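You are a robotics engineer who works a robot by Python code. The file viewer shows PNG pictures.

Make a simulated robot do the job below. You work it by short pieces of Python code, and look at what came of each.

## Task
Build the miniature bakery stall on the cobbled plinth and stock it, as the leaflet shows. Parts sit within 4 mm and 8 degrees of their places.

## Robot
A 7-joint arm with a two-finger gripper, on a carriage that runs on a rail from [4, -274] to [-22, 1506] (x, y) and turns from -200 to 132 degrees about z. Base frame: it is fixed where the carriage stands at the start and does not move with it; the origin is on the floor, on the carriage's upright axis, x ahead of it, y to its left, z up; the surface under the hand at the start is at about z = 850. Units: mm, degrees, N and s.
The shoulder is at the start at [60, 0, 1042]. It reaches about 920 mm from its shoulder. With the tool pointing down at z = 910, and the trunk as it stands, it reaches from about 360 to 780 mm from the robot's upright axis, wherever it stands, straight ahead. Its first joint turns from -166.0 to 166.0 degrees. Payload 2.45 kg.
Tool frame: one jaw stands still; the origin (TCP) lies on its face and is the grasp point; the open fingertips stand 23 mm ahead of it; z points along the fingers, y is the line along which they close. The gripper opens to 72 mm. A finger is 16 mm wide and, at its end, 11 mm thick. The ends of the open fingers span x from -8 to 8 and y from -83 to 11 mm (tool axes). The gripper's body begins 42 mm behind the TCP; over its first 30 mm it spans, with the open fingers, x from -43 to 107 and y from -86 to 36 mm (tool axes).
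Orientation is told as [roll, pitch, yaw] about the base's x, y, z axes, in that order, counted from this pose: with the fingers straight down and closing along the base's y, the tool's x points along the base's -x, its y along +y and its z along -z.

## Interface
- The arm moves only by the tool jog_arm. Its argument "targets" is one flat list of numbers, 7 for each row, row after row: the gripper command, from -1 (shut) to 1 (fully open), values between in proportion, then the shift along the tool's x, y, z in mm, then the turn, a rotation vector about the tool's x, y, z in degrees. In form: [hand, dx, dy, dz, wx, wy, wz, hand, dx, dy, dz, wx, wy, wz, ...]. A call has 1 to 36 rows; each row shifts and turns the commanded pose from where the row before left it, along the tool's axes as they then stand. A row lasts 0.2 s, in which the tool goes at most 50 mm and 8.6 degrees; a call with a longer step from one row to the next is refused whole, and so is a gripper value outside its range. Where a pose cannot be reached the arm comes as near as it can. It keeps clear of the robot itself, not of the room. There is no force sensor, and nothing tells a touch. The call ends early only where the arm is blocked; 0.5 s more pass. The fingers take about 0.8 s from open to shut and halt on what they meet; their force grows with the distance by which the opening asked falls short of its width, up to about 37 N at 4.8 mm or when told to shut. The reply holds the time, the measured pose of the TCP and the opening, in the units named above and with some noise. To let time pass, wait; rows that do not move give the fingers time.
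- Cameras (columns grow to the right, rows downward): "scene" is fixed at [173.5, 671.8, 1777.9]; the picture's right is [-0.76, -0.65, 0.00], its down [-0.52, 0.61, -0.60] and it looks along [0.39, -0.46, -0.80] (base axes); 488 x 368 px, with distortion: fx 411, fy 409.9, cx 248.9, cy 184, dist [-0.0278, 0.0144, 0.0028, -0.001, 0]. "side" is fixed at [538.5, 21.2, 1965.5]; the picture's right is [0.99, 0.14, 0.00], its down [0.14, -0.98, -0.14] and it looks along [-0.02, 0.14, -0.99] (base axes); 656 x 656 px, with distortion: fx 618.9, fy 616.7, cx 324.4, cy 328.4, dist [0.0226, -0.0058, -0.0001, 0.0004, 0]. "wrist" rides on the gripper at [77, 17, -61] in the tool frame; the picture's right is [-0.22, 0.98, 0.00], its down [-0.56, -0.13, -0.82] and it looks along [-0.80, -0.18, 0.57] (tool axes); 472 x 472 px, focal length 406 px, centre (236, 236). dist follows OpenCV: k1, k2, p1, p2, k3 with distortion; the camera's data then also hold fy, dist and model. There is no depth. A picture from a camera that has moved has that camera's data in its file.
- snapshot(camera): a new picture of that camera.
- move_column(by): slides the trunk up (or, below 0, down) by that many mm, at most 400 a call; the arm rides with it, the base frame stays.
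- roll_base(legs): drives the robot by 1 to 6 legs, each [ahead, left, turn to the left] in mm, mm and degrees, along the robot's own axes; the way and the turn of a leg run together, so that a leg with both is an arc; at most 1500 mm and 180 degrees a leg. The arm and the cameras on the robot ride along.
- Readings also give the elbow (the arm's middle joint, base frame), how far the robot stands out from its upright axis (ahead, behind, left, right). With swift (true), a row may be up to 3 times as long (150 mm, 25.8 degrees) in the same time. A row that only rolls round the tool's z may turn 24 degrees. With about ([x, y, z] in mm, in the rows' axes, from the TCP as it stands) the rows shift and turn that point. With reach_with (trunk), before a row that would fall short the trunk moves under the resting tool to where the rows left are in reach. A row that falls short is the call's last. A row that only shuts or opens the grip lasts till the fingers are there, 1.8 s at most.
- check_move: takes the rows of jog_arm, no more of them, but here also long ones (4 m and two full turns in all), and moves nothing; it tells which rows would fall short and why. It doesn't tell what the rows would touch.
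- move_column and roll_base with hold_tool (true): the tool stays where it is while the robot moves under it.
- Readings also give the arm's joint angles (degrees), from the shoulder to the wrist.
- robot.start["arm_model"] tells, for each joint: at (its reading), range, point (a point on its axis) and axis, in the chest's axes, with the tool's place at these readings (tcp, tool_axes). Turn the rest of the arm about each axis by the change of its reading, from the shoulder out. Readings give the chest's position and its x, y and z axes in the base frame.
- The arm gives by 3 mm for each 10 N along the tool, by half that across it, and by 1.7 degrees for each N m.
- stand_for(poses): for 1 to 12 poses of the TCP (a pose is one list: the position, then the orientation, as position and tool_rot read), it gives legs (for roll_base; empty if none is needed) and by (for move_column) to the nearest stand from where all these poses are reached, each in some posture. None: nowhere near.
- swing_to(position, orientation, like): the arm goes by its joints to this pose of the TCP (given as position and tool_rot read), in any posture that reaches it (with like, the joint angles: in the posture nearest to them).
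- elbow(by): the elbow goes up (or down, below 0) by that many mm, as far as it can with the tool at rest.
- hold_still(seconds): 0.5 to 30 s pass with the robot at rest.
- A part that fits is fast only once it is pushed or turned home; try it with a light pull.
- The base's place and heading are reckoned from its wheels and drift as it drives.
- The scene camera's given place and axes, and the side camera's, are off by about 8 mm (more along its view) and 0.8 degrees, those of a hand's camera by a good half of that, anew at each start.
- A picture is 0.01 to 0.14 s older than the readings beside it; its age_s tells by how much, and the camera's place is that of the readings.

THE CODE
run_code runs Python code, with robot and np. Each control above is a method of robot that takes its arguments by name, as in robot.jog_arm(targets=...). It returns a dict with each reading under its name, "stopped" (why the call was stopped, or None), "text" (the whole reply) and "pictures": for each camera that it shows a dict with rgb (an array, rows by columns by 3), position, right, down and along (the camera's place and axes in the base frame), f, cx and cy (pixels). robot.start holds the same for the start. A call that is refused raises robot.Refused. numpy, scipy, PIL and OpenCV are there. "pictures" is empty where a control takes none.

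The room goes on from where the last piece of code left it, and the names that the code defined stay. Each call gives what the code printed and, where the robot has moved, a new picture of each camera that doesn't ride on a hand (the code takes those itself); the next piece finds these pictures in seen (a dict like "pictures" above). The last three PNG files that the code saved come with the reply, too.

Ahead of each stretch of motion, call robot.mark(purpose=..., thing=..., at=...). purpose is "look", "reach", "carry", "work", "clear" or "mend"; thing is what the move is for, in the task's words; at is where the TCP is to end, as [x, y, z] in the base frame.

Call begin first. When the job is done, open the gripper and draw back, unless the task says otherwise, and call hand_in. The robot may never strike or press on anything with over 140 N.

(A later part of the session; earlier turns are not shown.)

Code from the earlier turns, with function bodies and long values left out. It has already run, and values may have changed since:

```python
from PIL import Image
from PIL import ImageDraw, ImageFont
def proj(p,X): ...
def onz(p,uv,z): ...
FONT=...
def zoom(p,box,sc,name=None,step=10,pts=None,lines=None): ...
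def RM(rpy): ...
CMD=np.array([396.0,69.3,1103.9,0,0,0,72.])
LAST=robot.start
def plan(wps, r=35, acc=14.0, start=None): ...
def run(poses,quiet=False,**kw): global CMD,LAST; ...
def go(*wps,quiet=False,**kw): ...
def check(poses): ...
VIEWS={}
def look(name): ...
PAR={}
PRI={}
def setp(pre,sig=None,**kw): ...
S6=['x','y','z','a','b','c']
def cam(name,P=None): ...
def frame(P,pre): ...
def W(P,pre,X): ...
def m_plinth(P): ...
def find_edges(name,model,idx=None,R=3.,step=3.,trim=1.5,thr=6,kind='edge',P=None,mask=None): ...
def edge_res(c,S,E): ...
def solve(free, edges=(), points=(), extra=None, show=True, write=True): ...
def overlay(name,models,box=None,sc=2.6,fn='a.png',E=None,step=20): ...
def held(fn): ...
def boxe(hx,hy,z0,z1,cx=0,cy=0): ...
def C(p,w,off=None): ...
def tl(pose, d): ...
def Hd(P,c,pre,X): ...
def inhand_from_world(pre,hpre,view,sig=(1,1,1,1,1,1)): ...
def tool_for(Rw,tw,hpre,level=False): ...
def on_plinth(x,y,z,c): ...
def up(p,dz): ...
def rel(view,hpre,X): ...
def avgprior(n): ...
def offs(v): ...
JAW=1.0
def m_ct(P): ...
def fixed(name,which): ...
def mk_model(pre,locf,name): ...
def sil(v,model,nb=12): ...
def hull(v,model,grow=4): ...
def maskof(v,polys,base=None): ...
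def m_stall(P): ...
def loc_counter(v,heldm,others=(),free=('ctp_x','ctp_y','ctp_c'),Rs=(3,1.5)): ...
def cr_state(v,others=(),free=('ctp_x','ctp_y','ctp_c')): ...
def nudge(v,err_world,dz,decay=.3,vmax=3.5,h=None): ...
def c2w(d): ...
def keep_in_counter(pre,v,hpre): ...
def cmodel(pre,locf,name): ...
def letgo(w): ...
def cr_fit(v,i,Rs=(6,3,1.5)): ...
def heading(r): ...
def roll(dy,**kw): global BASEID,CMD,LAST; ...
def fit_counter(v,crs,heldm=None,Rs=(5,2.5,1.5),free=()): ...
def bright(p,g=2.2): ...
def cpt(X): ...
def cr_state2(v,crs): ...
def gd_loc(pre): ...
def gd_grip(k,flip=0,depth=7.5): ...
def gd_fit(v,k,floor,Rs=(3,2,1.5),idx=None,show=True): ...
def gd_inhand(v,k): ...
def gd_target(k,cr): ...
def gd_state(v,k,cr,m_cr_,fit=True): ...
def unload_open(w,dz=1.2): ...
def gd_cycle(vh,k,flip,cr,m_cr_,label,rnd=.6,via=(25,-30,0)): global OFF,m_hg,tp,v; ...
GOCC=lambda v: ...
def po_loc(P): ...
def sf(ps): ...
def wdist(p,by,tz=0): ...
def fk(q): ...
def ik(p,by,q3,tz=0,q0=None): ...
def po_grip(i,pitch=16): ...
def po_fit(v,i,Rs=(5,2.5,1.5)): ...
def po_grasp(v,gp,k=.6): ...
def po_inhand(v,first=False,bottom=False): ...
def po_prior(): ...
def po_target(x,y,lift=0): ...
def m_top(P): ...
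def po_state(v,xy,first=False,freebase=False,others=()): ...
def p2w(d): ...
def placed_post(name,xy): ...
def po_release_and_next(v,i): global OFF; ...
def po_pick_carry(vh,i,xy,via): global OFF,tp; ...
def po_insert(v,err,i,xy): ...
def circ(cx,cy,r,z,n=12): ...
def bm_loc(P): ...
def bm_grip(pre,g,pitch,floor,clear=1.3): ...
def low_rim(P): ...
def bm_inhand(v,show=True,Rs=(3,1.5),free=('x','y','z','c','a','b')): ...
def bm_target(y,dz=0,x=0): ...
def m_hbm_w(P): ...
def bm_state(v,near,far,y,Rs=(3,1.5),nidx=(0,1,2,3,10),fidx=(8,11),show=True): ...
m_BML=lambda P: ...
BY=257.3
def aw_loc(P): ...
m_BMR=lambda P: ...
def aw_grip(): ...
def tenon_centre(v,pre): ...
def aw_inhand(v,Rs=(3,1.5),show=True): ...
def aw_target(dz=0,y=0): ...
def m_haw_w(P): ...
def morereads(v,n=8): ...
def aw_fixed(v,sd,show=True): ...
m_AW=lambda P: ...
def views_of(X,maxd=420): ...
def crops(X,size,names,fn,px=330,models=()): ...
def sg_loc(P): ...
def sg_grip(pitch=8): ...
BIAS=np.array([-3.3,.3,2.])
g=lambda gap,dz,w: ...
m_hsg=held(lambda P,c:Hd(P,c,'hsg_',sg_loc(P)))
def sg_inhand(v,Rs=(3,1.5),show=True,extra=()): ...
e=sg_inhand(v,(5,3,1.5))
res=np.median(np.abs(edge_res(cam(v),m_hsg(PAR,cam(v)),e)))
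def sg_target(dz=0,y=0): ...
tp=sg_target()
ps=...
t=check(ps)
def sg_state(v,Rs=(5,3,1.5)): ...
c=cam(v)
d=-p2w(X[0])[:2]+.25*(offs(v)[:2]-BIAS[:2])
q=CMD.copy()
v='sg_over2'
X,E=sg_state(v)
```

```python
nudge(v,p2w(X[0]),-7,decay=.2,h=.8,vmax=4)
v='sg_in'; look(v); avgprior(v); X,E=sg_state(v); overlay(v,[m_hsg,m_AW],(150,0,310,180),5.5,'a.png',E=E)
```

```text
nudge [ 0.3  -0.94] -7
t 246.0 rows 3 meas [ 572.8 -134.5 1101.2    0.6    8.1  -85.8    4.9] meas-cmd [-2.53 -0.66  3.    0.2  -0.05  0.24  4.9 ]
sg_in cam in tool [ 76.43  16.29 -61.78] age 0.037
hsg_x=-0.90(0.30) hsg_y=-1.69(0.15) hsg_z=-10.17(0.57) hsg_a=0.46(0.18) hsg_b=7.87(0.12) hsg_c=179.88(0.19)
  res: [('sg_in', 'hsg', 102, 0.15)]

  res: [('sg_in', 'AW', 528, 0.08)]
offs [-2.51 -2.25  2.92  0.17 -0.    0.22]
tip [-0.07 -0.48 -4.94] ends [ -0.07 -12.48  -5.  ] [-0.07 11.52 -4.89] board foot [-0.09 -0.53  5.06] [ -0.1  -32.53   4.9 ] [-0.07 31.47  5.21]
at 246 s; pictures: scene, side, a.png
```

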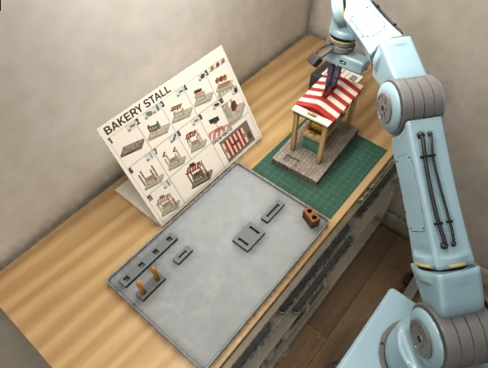

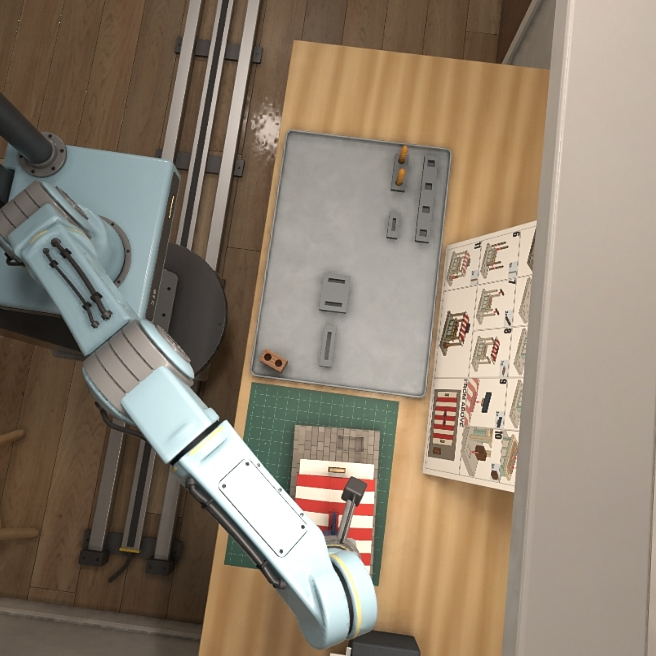

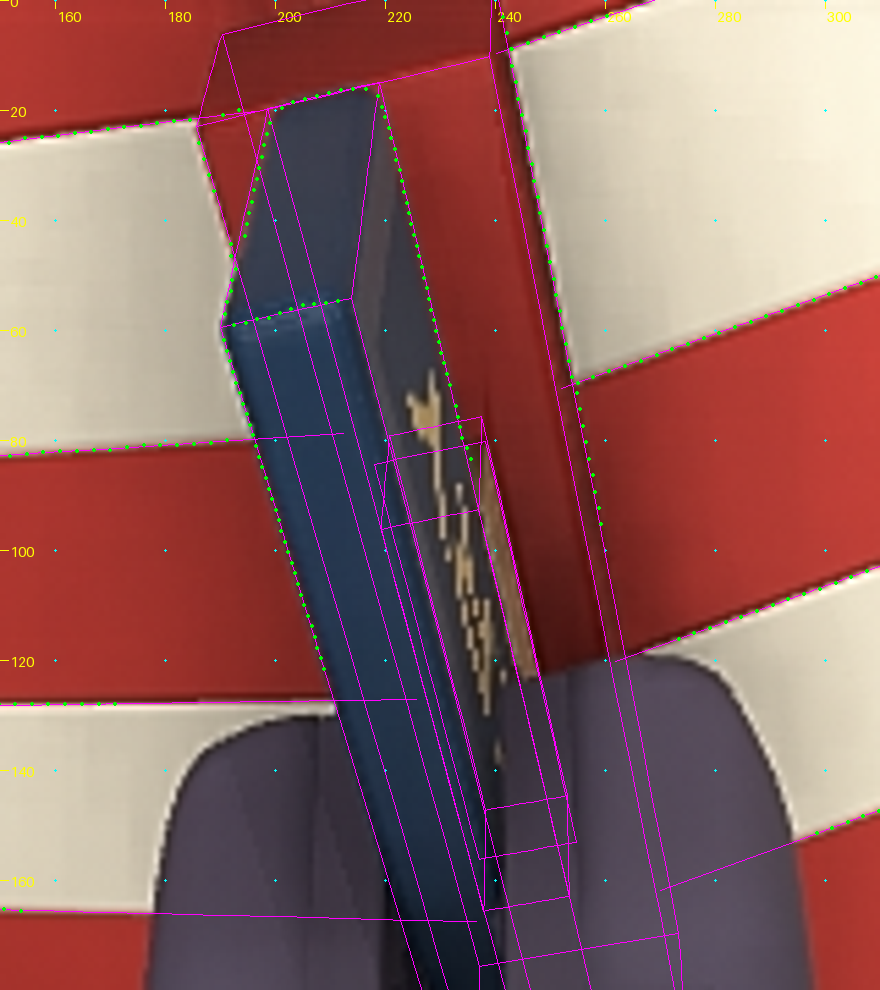

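```python
def aw_shift(name):
    keep={k:PAR[k] for k in PAR if k.startswith('AW_')}
    fixed(name,'side')
    for R_ in(2.5,1.5):
        e=find_edges(name,m_AW,[21,22,23,28,29,30,31,40,41,50,51,49,48,53],R=R_,step=1.5,trim=1,thr=10); e=e[(e[:,2]<478)|((e[:,1]>368)&(e[:,2]<545))]
        solve(['AW_x','AW_y'],edges=[(name,m_AW,e,.3)],show=False)
    d=np.array([PAR['AW_x']-keep['AW_x'],PAR['AW_y']-keep['AW_y']]); PAR.update(keep); print('awning shift',d); return d
d=aw_shift('sd18')
q=CMD.copy(); q[:3]-=p2w(np.clip(d,-2,2)*.7); q[2]-=5.1+2.8; go((q,4.5))
v='sg_seat'; look(v); avgprior(v); X,E=sg_state(v); overlay(v,[m_hsg,m_AW],(150,0,310,180),5.5,'a.png'); d=aw_shift('sd19')
```

```text
awning shift [0.58 1.41]
t 246.7 rows 2 meas [ 573.  -134.7 1094.2    0.6    8.   -85.8    4.9] meas-cmd [-2.    0.15  3.9   0.2  -0.15  0.24  4.9 ]
sg_seat cam in tool [ 78.16  17.73 -59.92] age 0.037
hsg_x=-0.93(0.29) hsg_y=-1.69(0.15) hsg_z=-10.14(0.57) hsg_a=0.43(0.18) hsg_b=7.85(0.12) hsg_c=179.87(0.17)
  res: [('sg_seat', 'hsg', 102, 0.15)]

  res: [('sg_seat', 'AW', 549, 0.08)]
offs [-2.15 -1.17  4.17  0.14 -0.16  0.17]
tip [ -0.03  -0.49 -11.57] ends [ -0.04 -12.49 -11.6 ] [ -0.01  11.51 -11.54] board foot [-0.04 -0.51 -1.57] [ -0.08 -32.51  -1.65] [-0.   31.49 -1.49]
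awning shift [0.41 0.53]
at 247 s; pictures: scene, side, a.png
```

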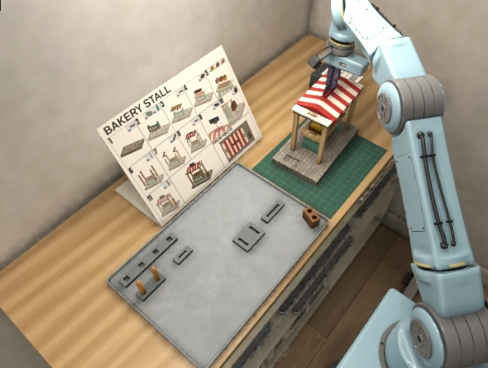

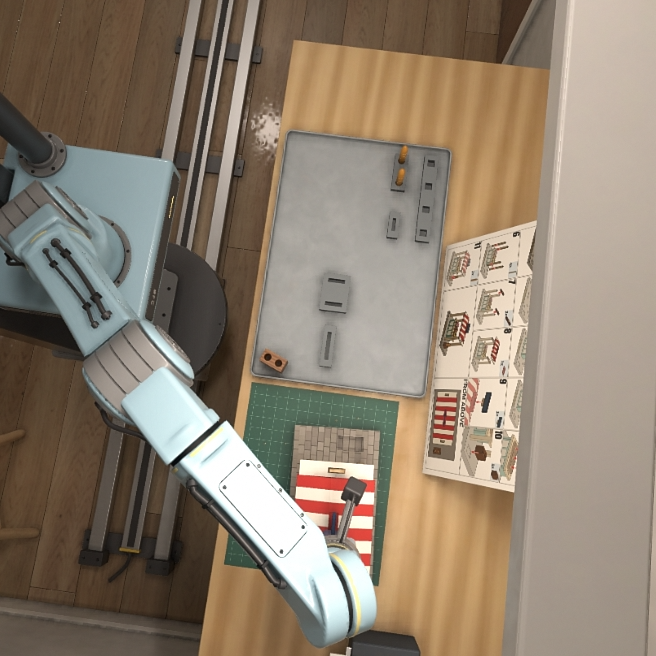

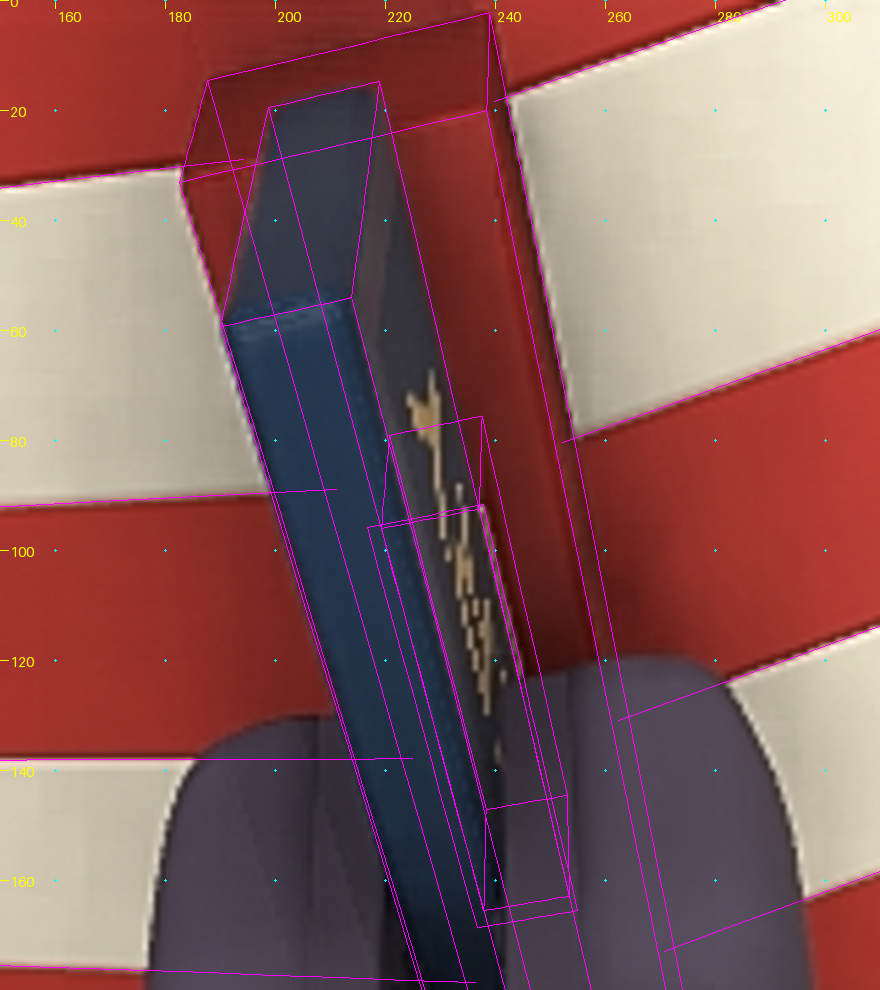

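```python
go((up(CMD,-2.5),4))
v='sg_seat2'; look(v); avgprior(v); X,E=sg_state(v)
Image.fromarray(np.hstack([np.array(zoom(bright(VIEWS[n],1.5),(195,5,265,130),7,step=0)) for n in('sg_seat','sg_seat2')])).save('a.png')
```

```text
t 247.4 rows 1 meas [ 573.  -135.  1094.     0.8    8.   -85.8    4.9] meas-cmd [-2.   -0.15  6.2   0.4  -0.15  0.24  4.9 ]
sg_seat2 cam in tool [ 78.04  18.23 -59.88] age 0.021
hsg_x=-0.93(0.29) hsg_y=-1.70(0.15) hsg_z=-10.17(0.57) hsg_a=0.43(0.18) hsg_b=7.85(0.12) hsg_c=179.86(0.17)
  res: [('sg_seat2', 'hsg', 102, 0.14)]

  res: [('sg_seat2', 'AW', 548, 0.08)]
offs [-2.17 -1.12  6.6   0.19 -0.24  0.2 ]
tip [ -0.03  -0.5  -11.67] ends [ -0.04 -12.5  -11.69] [ -0.02  11.5  -11.66] board foot [-0.05 -0.51 -1.67] [ -0.09 -32.51  -1.71] [-0.02 31.49 -1.64]
at 247 s; pictures: scene, side, a.png
```

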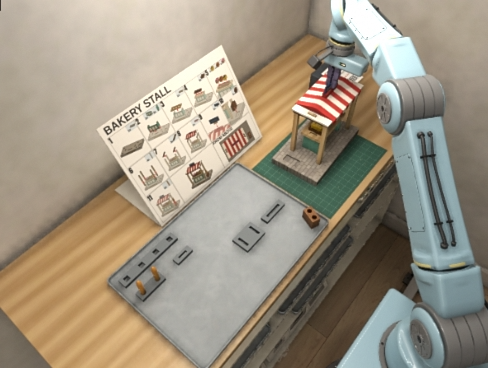

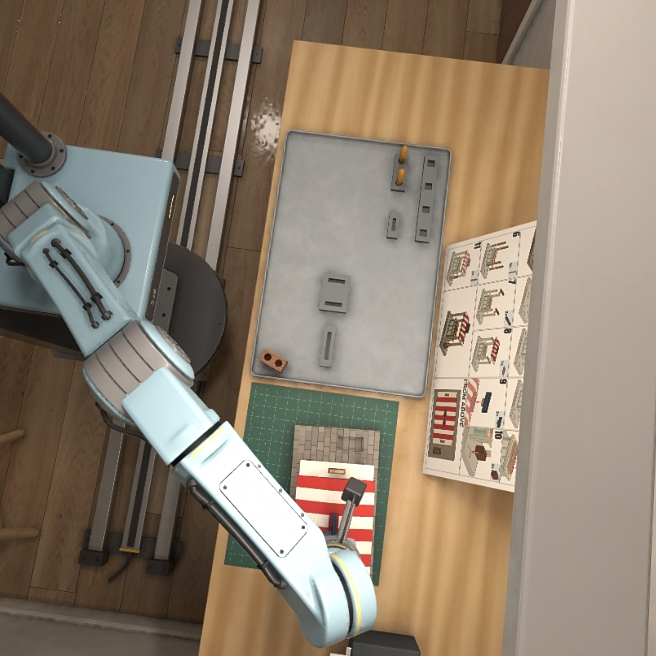

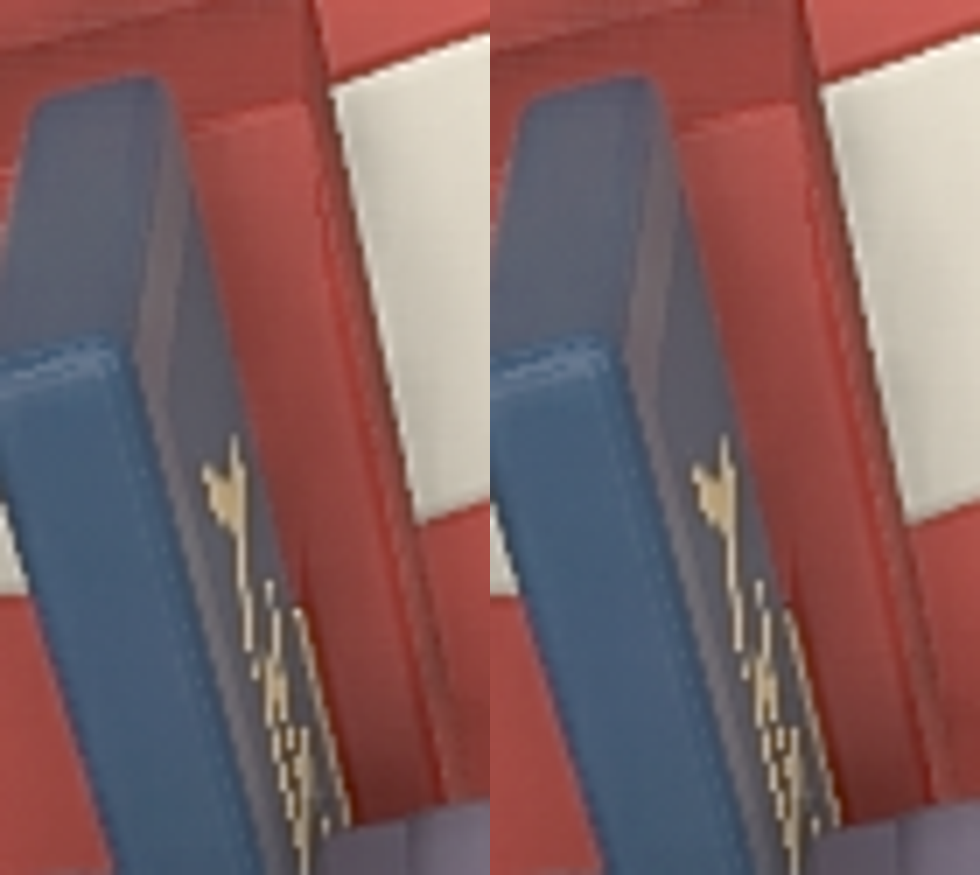

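```python
setp('bk_',x=(429.7,3),y=(120,3),z=(889,2),c=(-21.5,2),a=(0,.1),b=(0,.1))
setp('bn_',hl=(22,1.5),hw=(12,1.5),h=(34,2),d=(11,1),r=(6.7,1))
def bk_loc(P):
    g=lambda k:P['bn_'+k]; return boxe(g('hl'),g('hw'),-g('h'),0)+circ(-g('d'),0,g('r'),0,12)+circ(g('d'),0,g('r'),0,12)
m_bk=mk_model('bk_',bk_loc,'bk')
NB=['ye_hover','ck_hover','fp_hover','fp_grip','p4_seat','p4_in','sd17','sc17']
for n in NB[:6]:
    for k in S6: PRI['v_'+n+k]=(PAR['v_'+n+k],.7 if k in 'xyz' else .08)
for R_ in(5,3,1.5):
    ES=[]
    for n in NB:
        a_,o_=sil(n,m_bk); mk=maskof(n,[]) if 'tcp' in VIEWS[n] else None
        ES.append((n,m_bk,find_edges(n,m_bk,sorted(set(o_)|set(i for i in a_ if i<4))+list(range(12,36)),R=R_ if mk is not None else 1.5,step=2,trim=.4,mask=mk),.3 if mk is not None else .6))
    solve(['bk_*','bn_*']+['v_'+n+k for n in NB[:6] for k in S6],edges=ES,show=R_==1.5)
crops(np.array([430,120,875.]),40,NB,'a.png',models=[m_bk])
print({k:round(PAR[k],2) for k in PAR if k.startswith('pl_')})
zoom(VIEWS['p2_grip'],(340,110,400,250),7,'b.png'); zoom(VIEWS['p3_grip'],(335,25,405,170),7,'c.png')
```

```text
bk_x=430.14(0.17) bk_y=119.23(0.17) bk_z=889.54(0.33) bk_c=-21.32(0.09) bk_a=-0.03(0.06) bk_b=0.02(0.05) bn_hl=21.85(0.04) bn_hw=11.90(0.03) bn_h=33.69(0.07) bn_d=10.98(0.03) bn_r=6.49(0.02)
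  res: [('ye_hover', 'bk', 242, 0.13), ('ck_hover', 'bk', 219, 0.11), ('fp_hover', 'bk', 179, 0.12), ('fp_grip', 'bk', 240, 0.16), ('p4_seat', 'bk', 181, 0.09), ('p4_in', 'bk', 179, 0.08), ('sd17', 'bk', 76, 0.14), ('sc17', 'bk', 21, 0.18)]
{'pl_x': 571.26, 'pl_y': -133.19, 'pl_z': 872.41, 'pl_c': 4.41, 'pl_hx': 43.91, 'pl_hy': 87.9, 'pl_hh': 6.37, 'pl_sx': -0.11, 'pl_sy': 59.94, 'pl_sl': 15.36, 'pl_sw': 3.31, 'pl_fx': 25.04, 'pl_fl': 25.29, 'pl_fw': 3.38, 'pl_ox': 74.89, 'pl_oy0': -107.85, 'pl_oy1': 151.92, 'pl_bx': 24.93, 'pl_by': 125.85, 'pl_bl': 22.47, 'pl_bw': 12.49, 'pl_h': 20.0}
at 247 s; pictures: a.png, b.png, c.png
```

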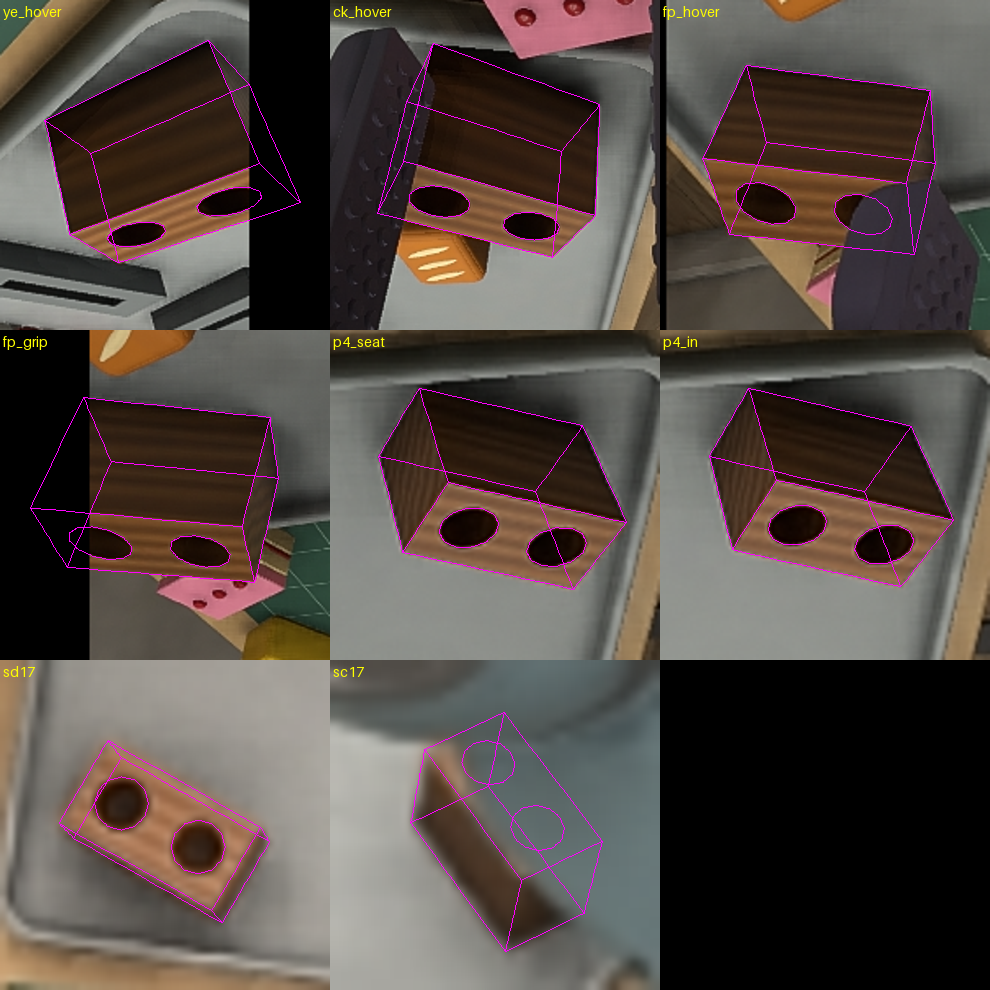

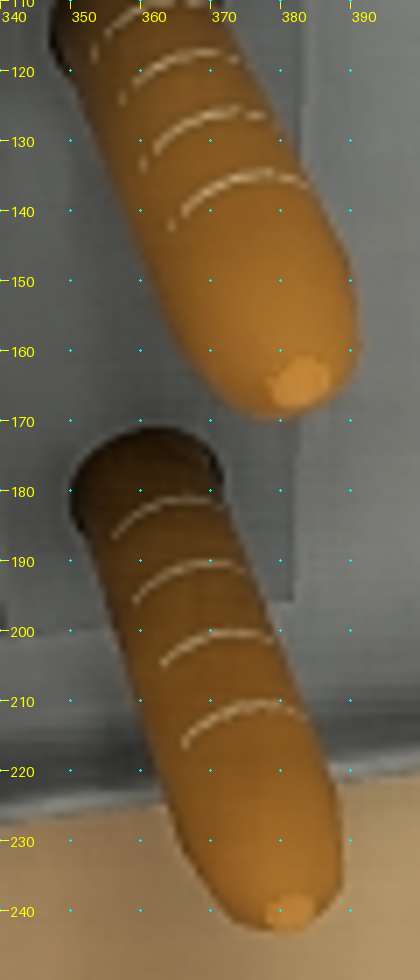

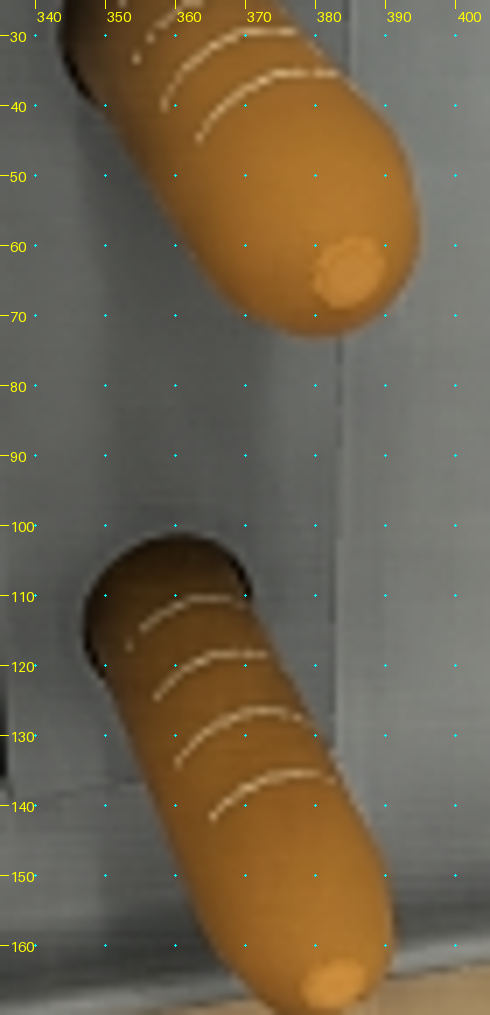

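```python
def body_model(v,x0=-43,x1=23,y0=-86,y1=36,z0=-42,z1=-90):
    c=cam(v); S=np.array(boxe((x1-x0)/2,(y1-y0)/2,z1,z0,(x0+x1)/2,(y0+y1)/2)+circ(0,0,36,-100,16)+circ(0,0,36,-125,16),float)
    Wd=S@c['Rt'].T+c['pt']; return lambda P:Wd
ims=[]
for v_,f_ in(('b1_hover','sd10'),('b1_hover','sc10'),('aw_over','sc14'),('aw_hover','sd13'),('aw_hover','sc13'),('b2_hover','sd12'),('b2_seat','sc13x'),('sg_hover','sc17'),('sg_hover','sd17'),('b1_seat','sc11')):
    if f_ not in VIEWS: continue
    c=cam(f_); X=cam(v_)['pt']+cam(v_)['Rt']@[10,-20,-70]; u=proj(c,X); d=(X-c['position'])@c['along']; r=int(115*c['f']/d); box=(int(u[0])-r,int(u[1])-r,int(u[0])+r,int(u[1])+r)
    im=overlay(f_,[body_model(v_)],box,400/(2*r),None,step=0).resize((400,400)); ImageDraw.Draw(im).text((3,3),v_+f_,fill=(255,255,0),font=FONT); ims.append(np.array(im))
Image.fromarray(np.vstack([np.hstack(ims[i:i+3]) for i in(0,3,6)])).save('a.png')
```

```text
at 247 s; pictures: a.png
```

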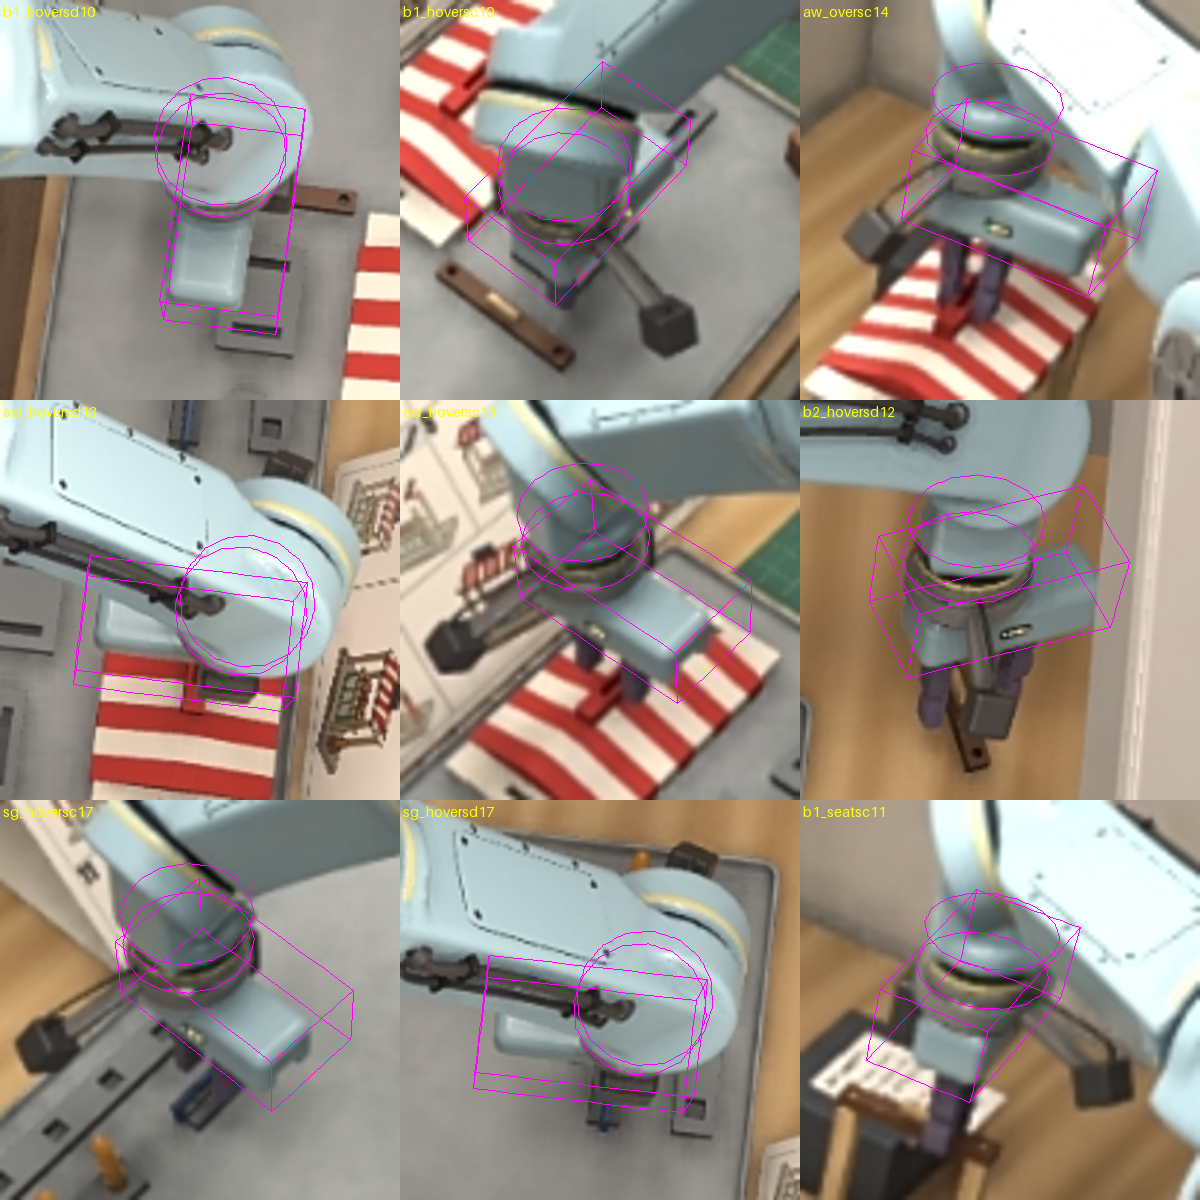

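```python
def boxpts(x0,x1,y0,y1,z0,z1,s=3):
    g=[np.linspace(a,b,max(2,int(abs(b-a)/s)+1)) for a,b in((x0,x1),(y0,y1),(z0,z1))]; X=np.stack(np.meshgrid(*g,indexing='ij'),-1)
    m=np.zeros(X.shape[:3],bool); m[[0,-1]]=1; m[:,[0,-1]]=1; m[:,:,[0,-1]]=1; return X[m]
def cylpts(r,z0,z1):
    a=np.linspace(0,2*np.pi,48); z=np.linspace(z0,z1,int(abs(z1-z0)/4)+2); A,Z_=np.meshgrid(a,z); return np.c_[r*np.cos(A).ravel(),r*np.sin(A).ravel(),Z_.ravel()]
def handpts(w):
    return dict(fix=np.vstack([boxpts(-8,8,1,12,0,23,1.5),boxpts(-9,9,1,17,-42,0)]),mov=np.vstack([boxpts(-8,8,-w-12,-w,0,23,1.5),boxpts(-9,9,-w-26,-w,-42,0)]),
      body=boxpts(-23,23,-84,36,-72,-42),block=boxpts(-43,-22,-20,27,-100,-42),flange=np.vstack([cylpts(38,-70,-125),cylpts(65,-135,-230)]),cam=boxpts(60,107,-5,40,-90,-42))
OB=dict(awn=(-58,58,-100.5,100.5,149,163),FR=(38,50,82,94,0,158),BR=(-50,-38,82,94,0,158),roof=(-30,30,-78,78,160,180),counter=(-34,34,-72,72,0,92),plinth=(-75,75,-108,152,-22,0))
OB['awn']=(-55.5,55.5,-100.5,100.5,157,163); OB['beam']=(-52,52,81,95,147,158); OB['val']=(-58.5,58.5,-78,78,149,164)
def clearance(p,w,extra={},cyl=None,n=3):
    Rp,tp0=frame(PAR,'pl_'); out=[]
    for k,X in handpts(w).items():
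        Y=((X@RM(p[3:6]).T+p[:3])-tp0)@Rp
        for o,b in {**OB,**extra}.items():
            lo,hi=np.array(b[0::2]),np.array(b[1::2]); out.append((round(float(np.linalg.norm(np.maximum(np.maximum(lo-Y,Y-hi),0),axis=1).min()),1),k,o))
        if cyl is not None: out.append((round(float(np.hypot(np.maximum(np.hypot(Y[:,0]-cyl[0],Y[:,1]-cyl[1])-6,0),np.maximum(Y[:,2]-cyl[2],0)).min()),1),k,'bag'))
    return sorted(out)[:n]
def lean_pose(axis_pt,yaw,th,half,w0):
    """TCP pose whose fingertip centre line ends w0 beyond axis_pt toward the camera; the fixed jaw is `half` from it"""
    p=np.r_[axis_pt,0,-th,yaw]; R=RM(p[3:6]); u=R[:,1]; w=-np.array([np.cos(np.radians(yaw)),np.sin(np.radians(yaw)),0])
    p[:3]+=u*(half-JAW)+w*w0-23*R[:,2]; return p
pc=PAR['pl_c']
for dz in(0,8):
    p=lean_pose(W(PAR,'pl_',[25,126,9.5+dz]),pc-90,22,22,-2); print('basket',p,clearance(p,54),ik(p,BY,0),round(wdist(p,BY)))
BKO=dict(basket=(3,47,114,138,-3,30.5))
for dz in(0,15,34):
    p=lean_pose(W(PAR,'pl_',[14,126,40.5+dz]),pc-90,25,6,0); print('bag1',p,clearance(p,20,BKO),ik(p,BY,0))
for phi,th in((-45,35),(-42,33),(-48,38)):
  for dz in(0,15,34):
    p=lean_pose(W(PAR,'pl_',[36,126,40.5+dz]),pc-90+phi,th,6,1); print('bag2',phi,th,dz,clearance(p,20,BKO,(14,126,72),4),ik(p,BY,0))
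for y,yaw,th in((535,-86,25),(490,-110,35),(490,-130,35)):
    p=lean_pose(np.array([608,y,895.]),yaw,th,6,0); print('pick',p,ik(p,BY,0),round(wdist(p,BY)))
p=lean_pose(W(PAR,'bk_',[0,0,-21]),PAR['bk_c']-90,22,22,-2); print('pick basket',p,ik(p,BY,0),round(wdist(p,BY)),LAST.get('joint angles'), [k for k in LAST])
```

```text
basket [606.93   2.57 903.24   0.   -22.   -85.59] [(6.5, 'fix', 'plinth'), (6.5, 'mov', 'plinth'), (14.5, 'block', 'FR')] (array([ 19.,  48.,   0.,  89., -45.,  45.,  81.]), 0.0) 577
basket [606.93   2.57 911.24   0.   -22.   -85.59] [(14.5, 'block', 'FR'), (14.5, 'fix', 'plinth'), (14.5, 'mov', 'plinth')] (array([ 19.,  48.,   0.,  89., -45.,  46.,  80.]), 0.0) 578
bag1 [579.77   3.59 933.76   0.   -25.   -85.59] [(6.6, 'fix', 'basket'), (7.7, 'mov', 'basket'), (20.5, 'block', 'FR')] (array([ 19.,  43.,   0.,  96., -51.,  44.,  86.]), 0.0)
bag1 [579.77   3.59 948.76   0.   -25.   -85.59] [(20.5, 'block', 'FR'), (21.6, 'fix', 'basket'), (22.0, 'mov', 'basket')] (array([ 19.,  41.,   0.,  95., -50.,  46.,  83.]), 0.0)
bag1 [579.77   3.59 967.76   0.   -25.   -85.59] [(15.0, 'block', 'awn'), (19.5, 'block', 'beam'), (20.5, 'block', 'FR')] (array([ 19.,  40.,   0.,  95., -49.,  48.,  81.]), 0.0)
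bag2 -45 35 0 [(4.0, 'mov', 'bag'), (5.4, 'fix', 'basket'), (6.7, 'mov', 'basket'), (15.8, 'block', 'FR')] (array([ 16.,  56.,   0.,  69., -59.,  88., 104.]), 0.0)
bag2 -45 35 15 [(4.0, 'mov', 'bag'), (15.8, 'block', 'FR'), (16.1, 'fix', 'FR'), (17.8, 'fix', 'bag')] (array([ 16.,  55.,   0.,  68., -59.,  90., 102.]), 0.0)
bag2 -45 35 34 [(8.1, 'mov', 'bag'), (8.6, 'block', 'awn'), (13.7, 'block', 'beam'), (15.8, 'block', 'FR')] (array([ 16.,  54.,   0.,  68., -60.,  92., 100.]), 0.0)
bag2 -42 33 0 [(3.0, 'mov', 'bag'), (5.6, 'fix', 'basket'), (6.8, 'mov', 'basket'), (14.8, 'block', 'FR')] (array([ 16.,  55.,   0.,  71., -57.,  84., 103.]), 0.0)
bag2 -42 33 15 [(3.0, 'mov', 'bag'), (14.8, 'block', 'FR'), (16.4, 'fix', 'FR'), (18.1, 'block', 'awn')] (array([ 16.,  54.,   0.,  71., -57.,  85., 102.]), 0.0)
bag2 -42 33 34 [(7.4, 'mov', 'bag'), (7.7, 'block', 'awn'), (12.7, 'block', 'beam'), (14.8, 'block', 'FR')] (array([ 16.,  52.,   0.,  70., -58.,  88., 100.]), 0.0)
bag2 -48 38 0 [(5.0, 'mov', 'bag'), (5.1, 'fix', 'basket'), (6.5, 'mov', 'basket'), (15.8, 'fix', 'FR')] (array([ 15.,  58.,   0.,  66., -62.,  94., 104.]), 0.0)
bag2 -48 38 15 [(5.0, 'mov', 'bag'), (15.8, 'fix', 'FR'), (17.5, 'fix', 'bag'), (18.2, 'block', 'FR')] (array([ 15.,  57.,   0.,  65., -62.,  96., 102.]), 0.0)
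bag2 -48 38 34 [(9.0, 'mov', 'bag'), (10.8, 'block', 'awn'), (15.8, 'fix', 'FR'), (16.1, 'block', 'beam')] (array([ 15.,  56.,   0.,  65., -63.,  98., 100.]), 0.0)
pick [612.31 545.05 915.85   0.   -25.   -86.  ] (array([-33.,  59.,   0.,  64., -48.,  85., 105.]), 0.0) 661
pick [ 617.21  500.69  913.84    0.    -35.   -110.  ] (array([-30.,  65.,   0.,  53., -57., 110., 110.]), 0.0) 688
pick [ 620.31  496.89  913.84    0.    -35.   -130.  ] (array([-27.,  69.,   0.,  43., -57., 125., 115.]), 0.0) 708
pick basket [ 452.1   117.75  889.86    0.    -22.   -111.32] (array([ 10.,  37.,   0., 122., -52.,  39., 129.]), 0.0) 428 [38.5, 50.9, -1.4, 45.1, -27.3, 108.2, 11.3] ['stopped', 'text', 'time_s', 'position', 'tool_rot', 'width', 'joint angles', 'elbow', "joints allow a turn about the tool's z of", 'trunk travel left (down, up)', 'robot x, y, heading', 'stands out', 'chest position', 'chest axes', 'pictures']
at 247 s; pictures: none, as the robot has not moved
```

```python
setp('bn_',hl=(22,.1),hw=(12,.1),h=(34,.2),d=(11,.1),r=(6.5,.1))
def bk_grip(): return lean_pose(W(PAR,'bk_',[0,0,-21]),PAR['bk_c']-90,22,22,-2)
gp=bk_grip(); print(gp)
q=CMD+[0,-.3,3.8,0,0,0,0]; q2=q.copy(); q2[6]=16
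a=tl(q2,[0,3.5,0])+[0,0,5,0,0,0,0]; b=a+[-1,14,24,0,-2,0,3]
OFF=np.array([-3.5,0,2,0,0,.3]); h=tl(gp,[0,5,-33])
ps=plan([(a,6,1.5),(b,22,12),(np.r_[545,30,1105,0,-5,-95,38],46,55),(C(tl(h,[0,0,-34])+[0,0,0,0,2,1],56),44,16),(C(h,56),15)],start=q2)
t=check(np.vstack([q,q2,ps])); print(len(ps),t); print(np.round(ps[:,:3],0).tolist()); print([clearance(p[:6]+OFF,p[6],n=1) for p in ps]); assert 'every row' in t
robot.mark(purpose='clear',thing='sign',at=list(map(float,b[:3])))
run([q,q2],quiet=True)
robot.mark(purpose='reach',thing='basket',at=list(map(float,gp[:3])))
run(ps); v='bk_hover'; look(v); avgprior(v); print(offs(v))
overlay(v,[m_bk,m_plinth],None,2,'a.png')
```

```text
[ 452.1   117.75  889.86    0.    -22.   -111.32]
14 every row is in reach
[[578.0, -135.0, 1096.0], [578.0, -128.0, 1108.0], [575.0, -108.0, 1119.0], [567.0, -72.0, 1116.0], [558.0, -31.0, 1111.0], [548.0, 10.0, 1103.0], [534.0, 43.0, 1082.0], [519.0, 67.0, 1052.0], [504.0, 89.0, 1021.0], [489.0, 111.0, 990.0], [475.0, 131.0, 962.0], [468.0, 135.0, 940.0], [466.0, 131.0, 927.0], [465.0, 127.0, 918.0]]
[[(21.7, 'mov', 'roof')], [(33.5, 'mov', 'roof')], [(45.1, 'mov', 'roof')], [(41.7, 'mov', 'roof')], [(41.3, 'fix', 'roof')], [(57.3, 'fix', 'awn')], [(70.8, 'fix', 'awn')], [(89.1, 'fix', 'awn')], [(95.7, 'block', 'awn')], [(112.8, 'block', 'awn')], [(123.7, 'fix', 'plinth')], [(116.7, 'fix', 'plinth')], [(107.1, 'fix', 'plinth')], [(101.7, 'fix', 'plinth')]]
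t 251.5 rows 14 meas [ 462.2  124.6  920.5    0.   -21.8 -111.4   55.9] meas-cmd [-2.55 -2.85  2.04  0.    0.2   0.22 -0.1 ]
bk_hover cam in tool [ 77.81  16.   -60.09] age 0.041
[-3.41 -1.95  1.73  0.05  0.17  0.19]
at 252 s; pictures: scene, side, a.png
```

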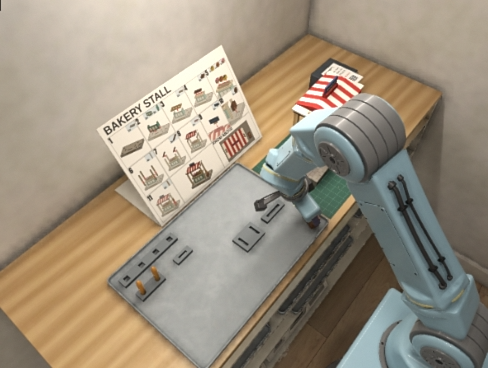

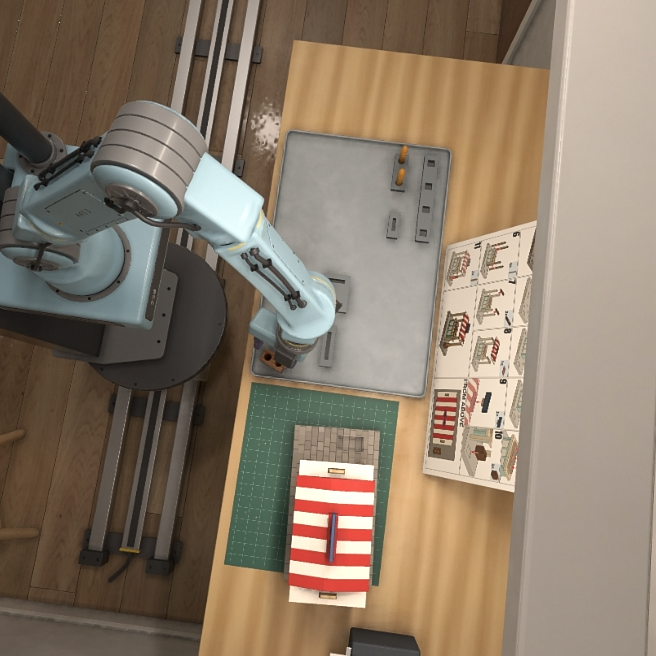

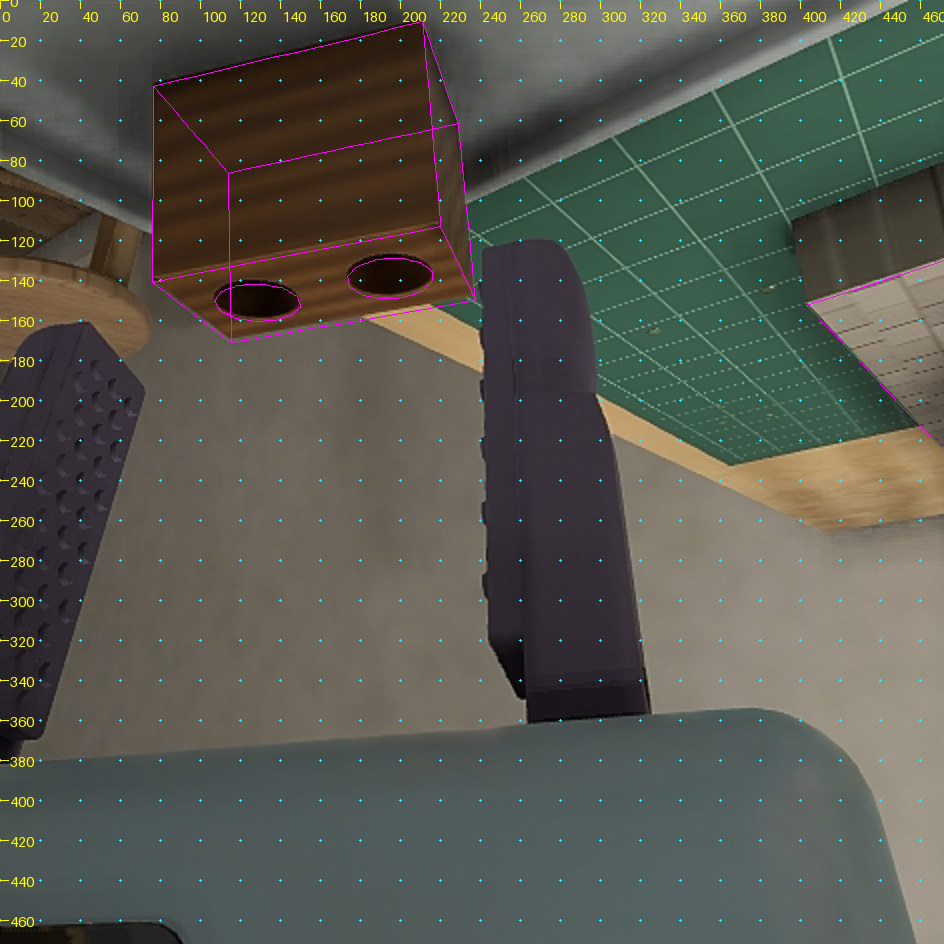

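```python
v='bk_hover'; a_,o_=sil(v,m_bk); BKI=sorted(set(o_)|set(i for i in a_ if i<4))+list(range(12,36)); print(a_,o_)
for k in 'xyz': PRI['v_'+v+k]=(PAR['v_'+v+k],1.)
mk=maskof(v,[])
for R_ in(3,1.5):
    e=find_edges(v,m_bk,BKI,R=R_,step=2,trim=.4,mask=mk,thr=4); solve(['v_'+v+k for k in S6],edges=[(v,m_bk,e,.3)],show=R_==1.5)
o=offs(v); print(o); assert len(e)>150
off=np.r_[BIAS+.7*(o[:3]-BIAS),o[3:]*.8]; gp=bk_grip()
g=lambda gap,d,w:C(tl(gp,[0,gap,-d]),w,off)
ps=plan([(g(3.5,20,55),12,4),(g(2.5,4,53),12,2),(g(.3,0,51),5)]); q=ps[-1].copy(); q[6]=36
t=check(np.vstack([ps,q])); assert 'every row' in t,t
run(np.vstack([ps,q]))
v='bk_grip'; look(v); avgprior(v); print(offs(v),LAST['width'])
inhand_from_world('bk_','hbk_',v)
m_hbk=held(lambda P,c:Hd(P,c,'hbk_',bk_loc(P))); m_hbk.__name__='hbk'
overlay(v,[m_hbk],(0,0,330,330),3,'a.png'); zoom(bright(VIEWS[v],1.8),(0,0,330,330),3,'b.png',step=0)
```

```text
[0, 1, 2, 3, 5, 6, 9, 10, 11] [0, 3, 5, 6, 9, 11]

  res: [('bk_hover', 'bk', 432, 0.21)]
[-3.34 -2.07  2.5   0.08  0.27  0.17]
t 253.6 rows 5 meas [ 452.2  117.1  889.2    0.2  -22.4 -111.    43.2] meas-cmd [-3.5  -1.9   1.69  0.26 -0.19  0.45  7.2 ]
bk_grip cam in tool [ 78.49  16.56 -60.96] age 0.043
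[-4.08 -0.6   1.71  0.23 -0.25  0.35] 43.2
hbk_ [  6.56 -20.35  -2.31  22.43   0.26  89.81]
at 254 s; pictures: scene, side, a.png, b.png
```

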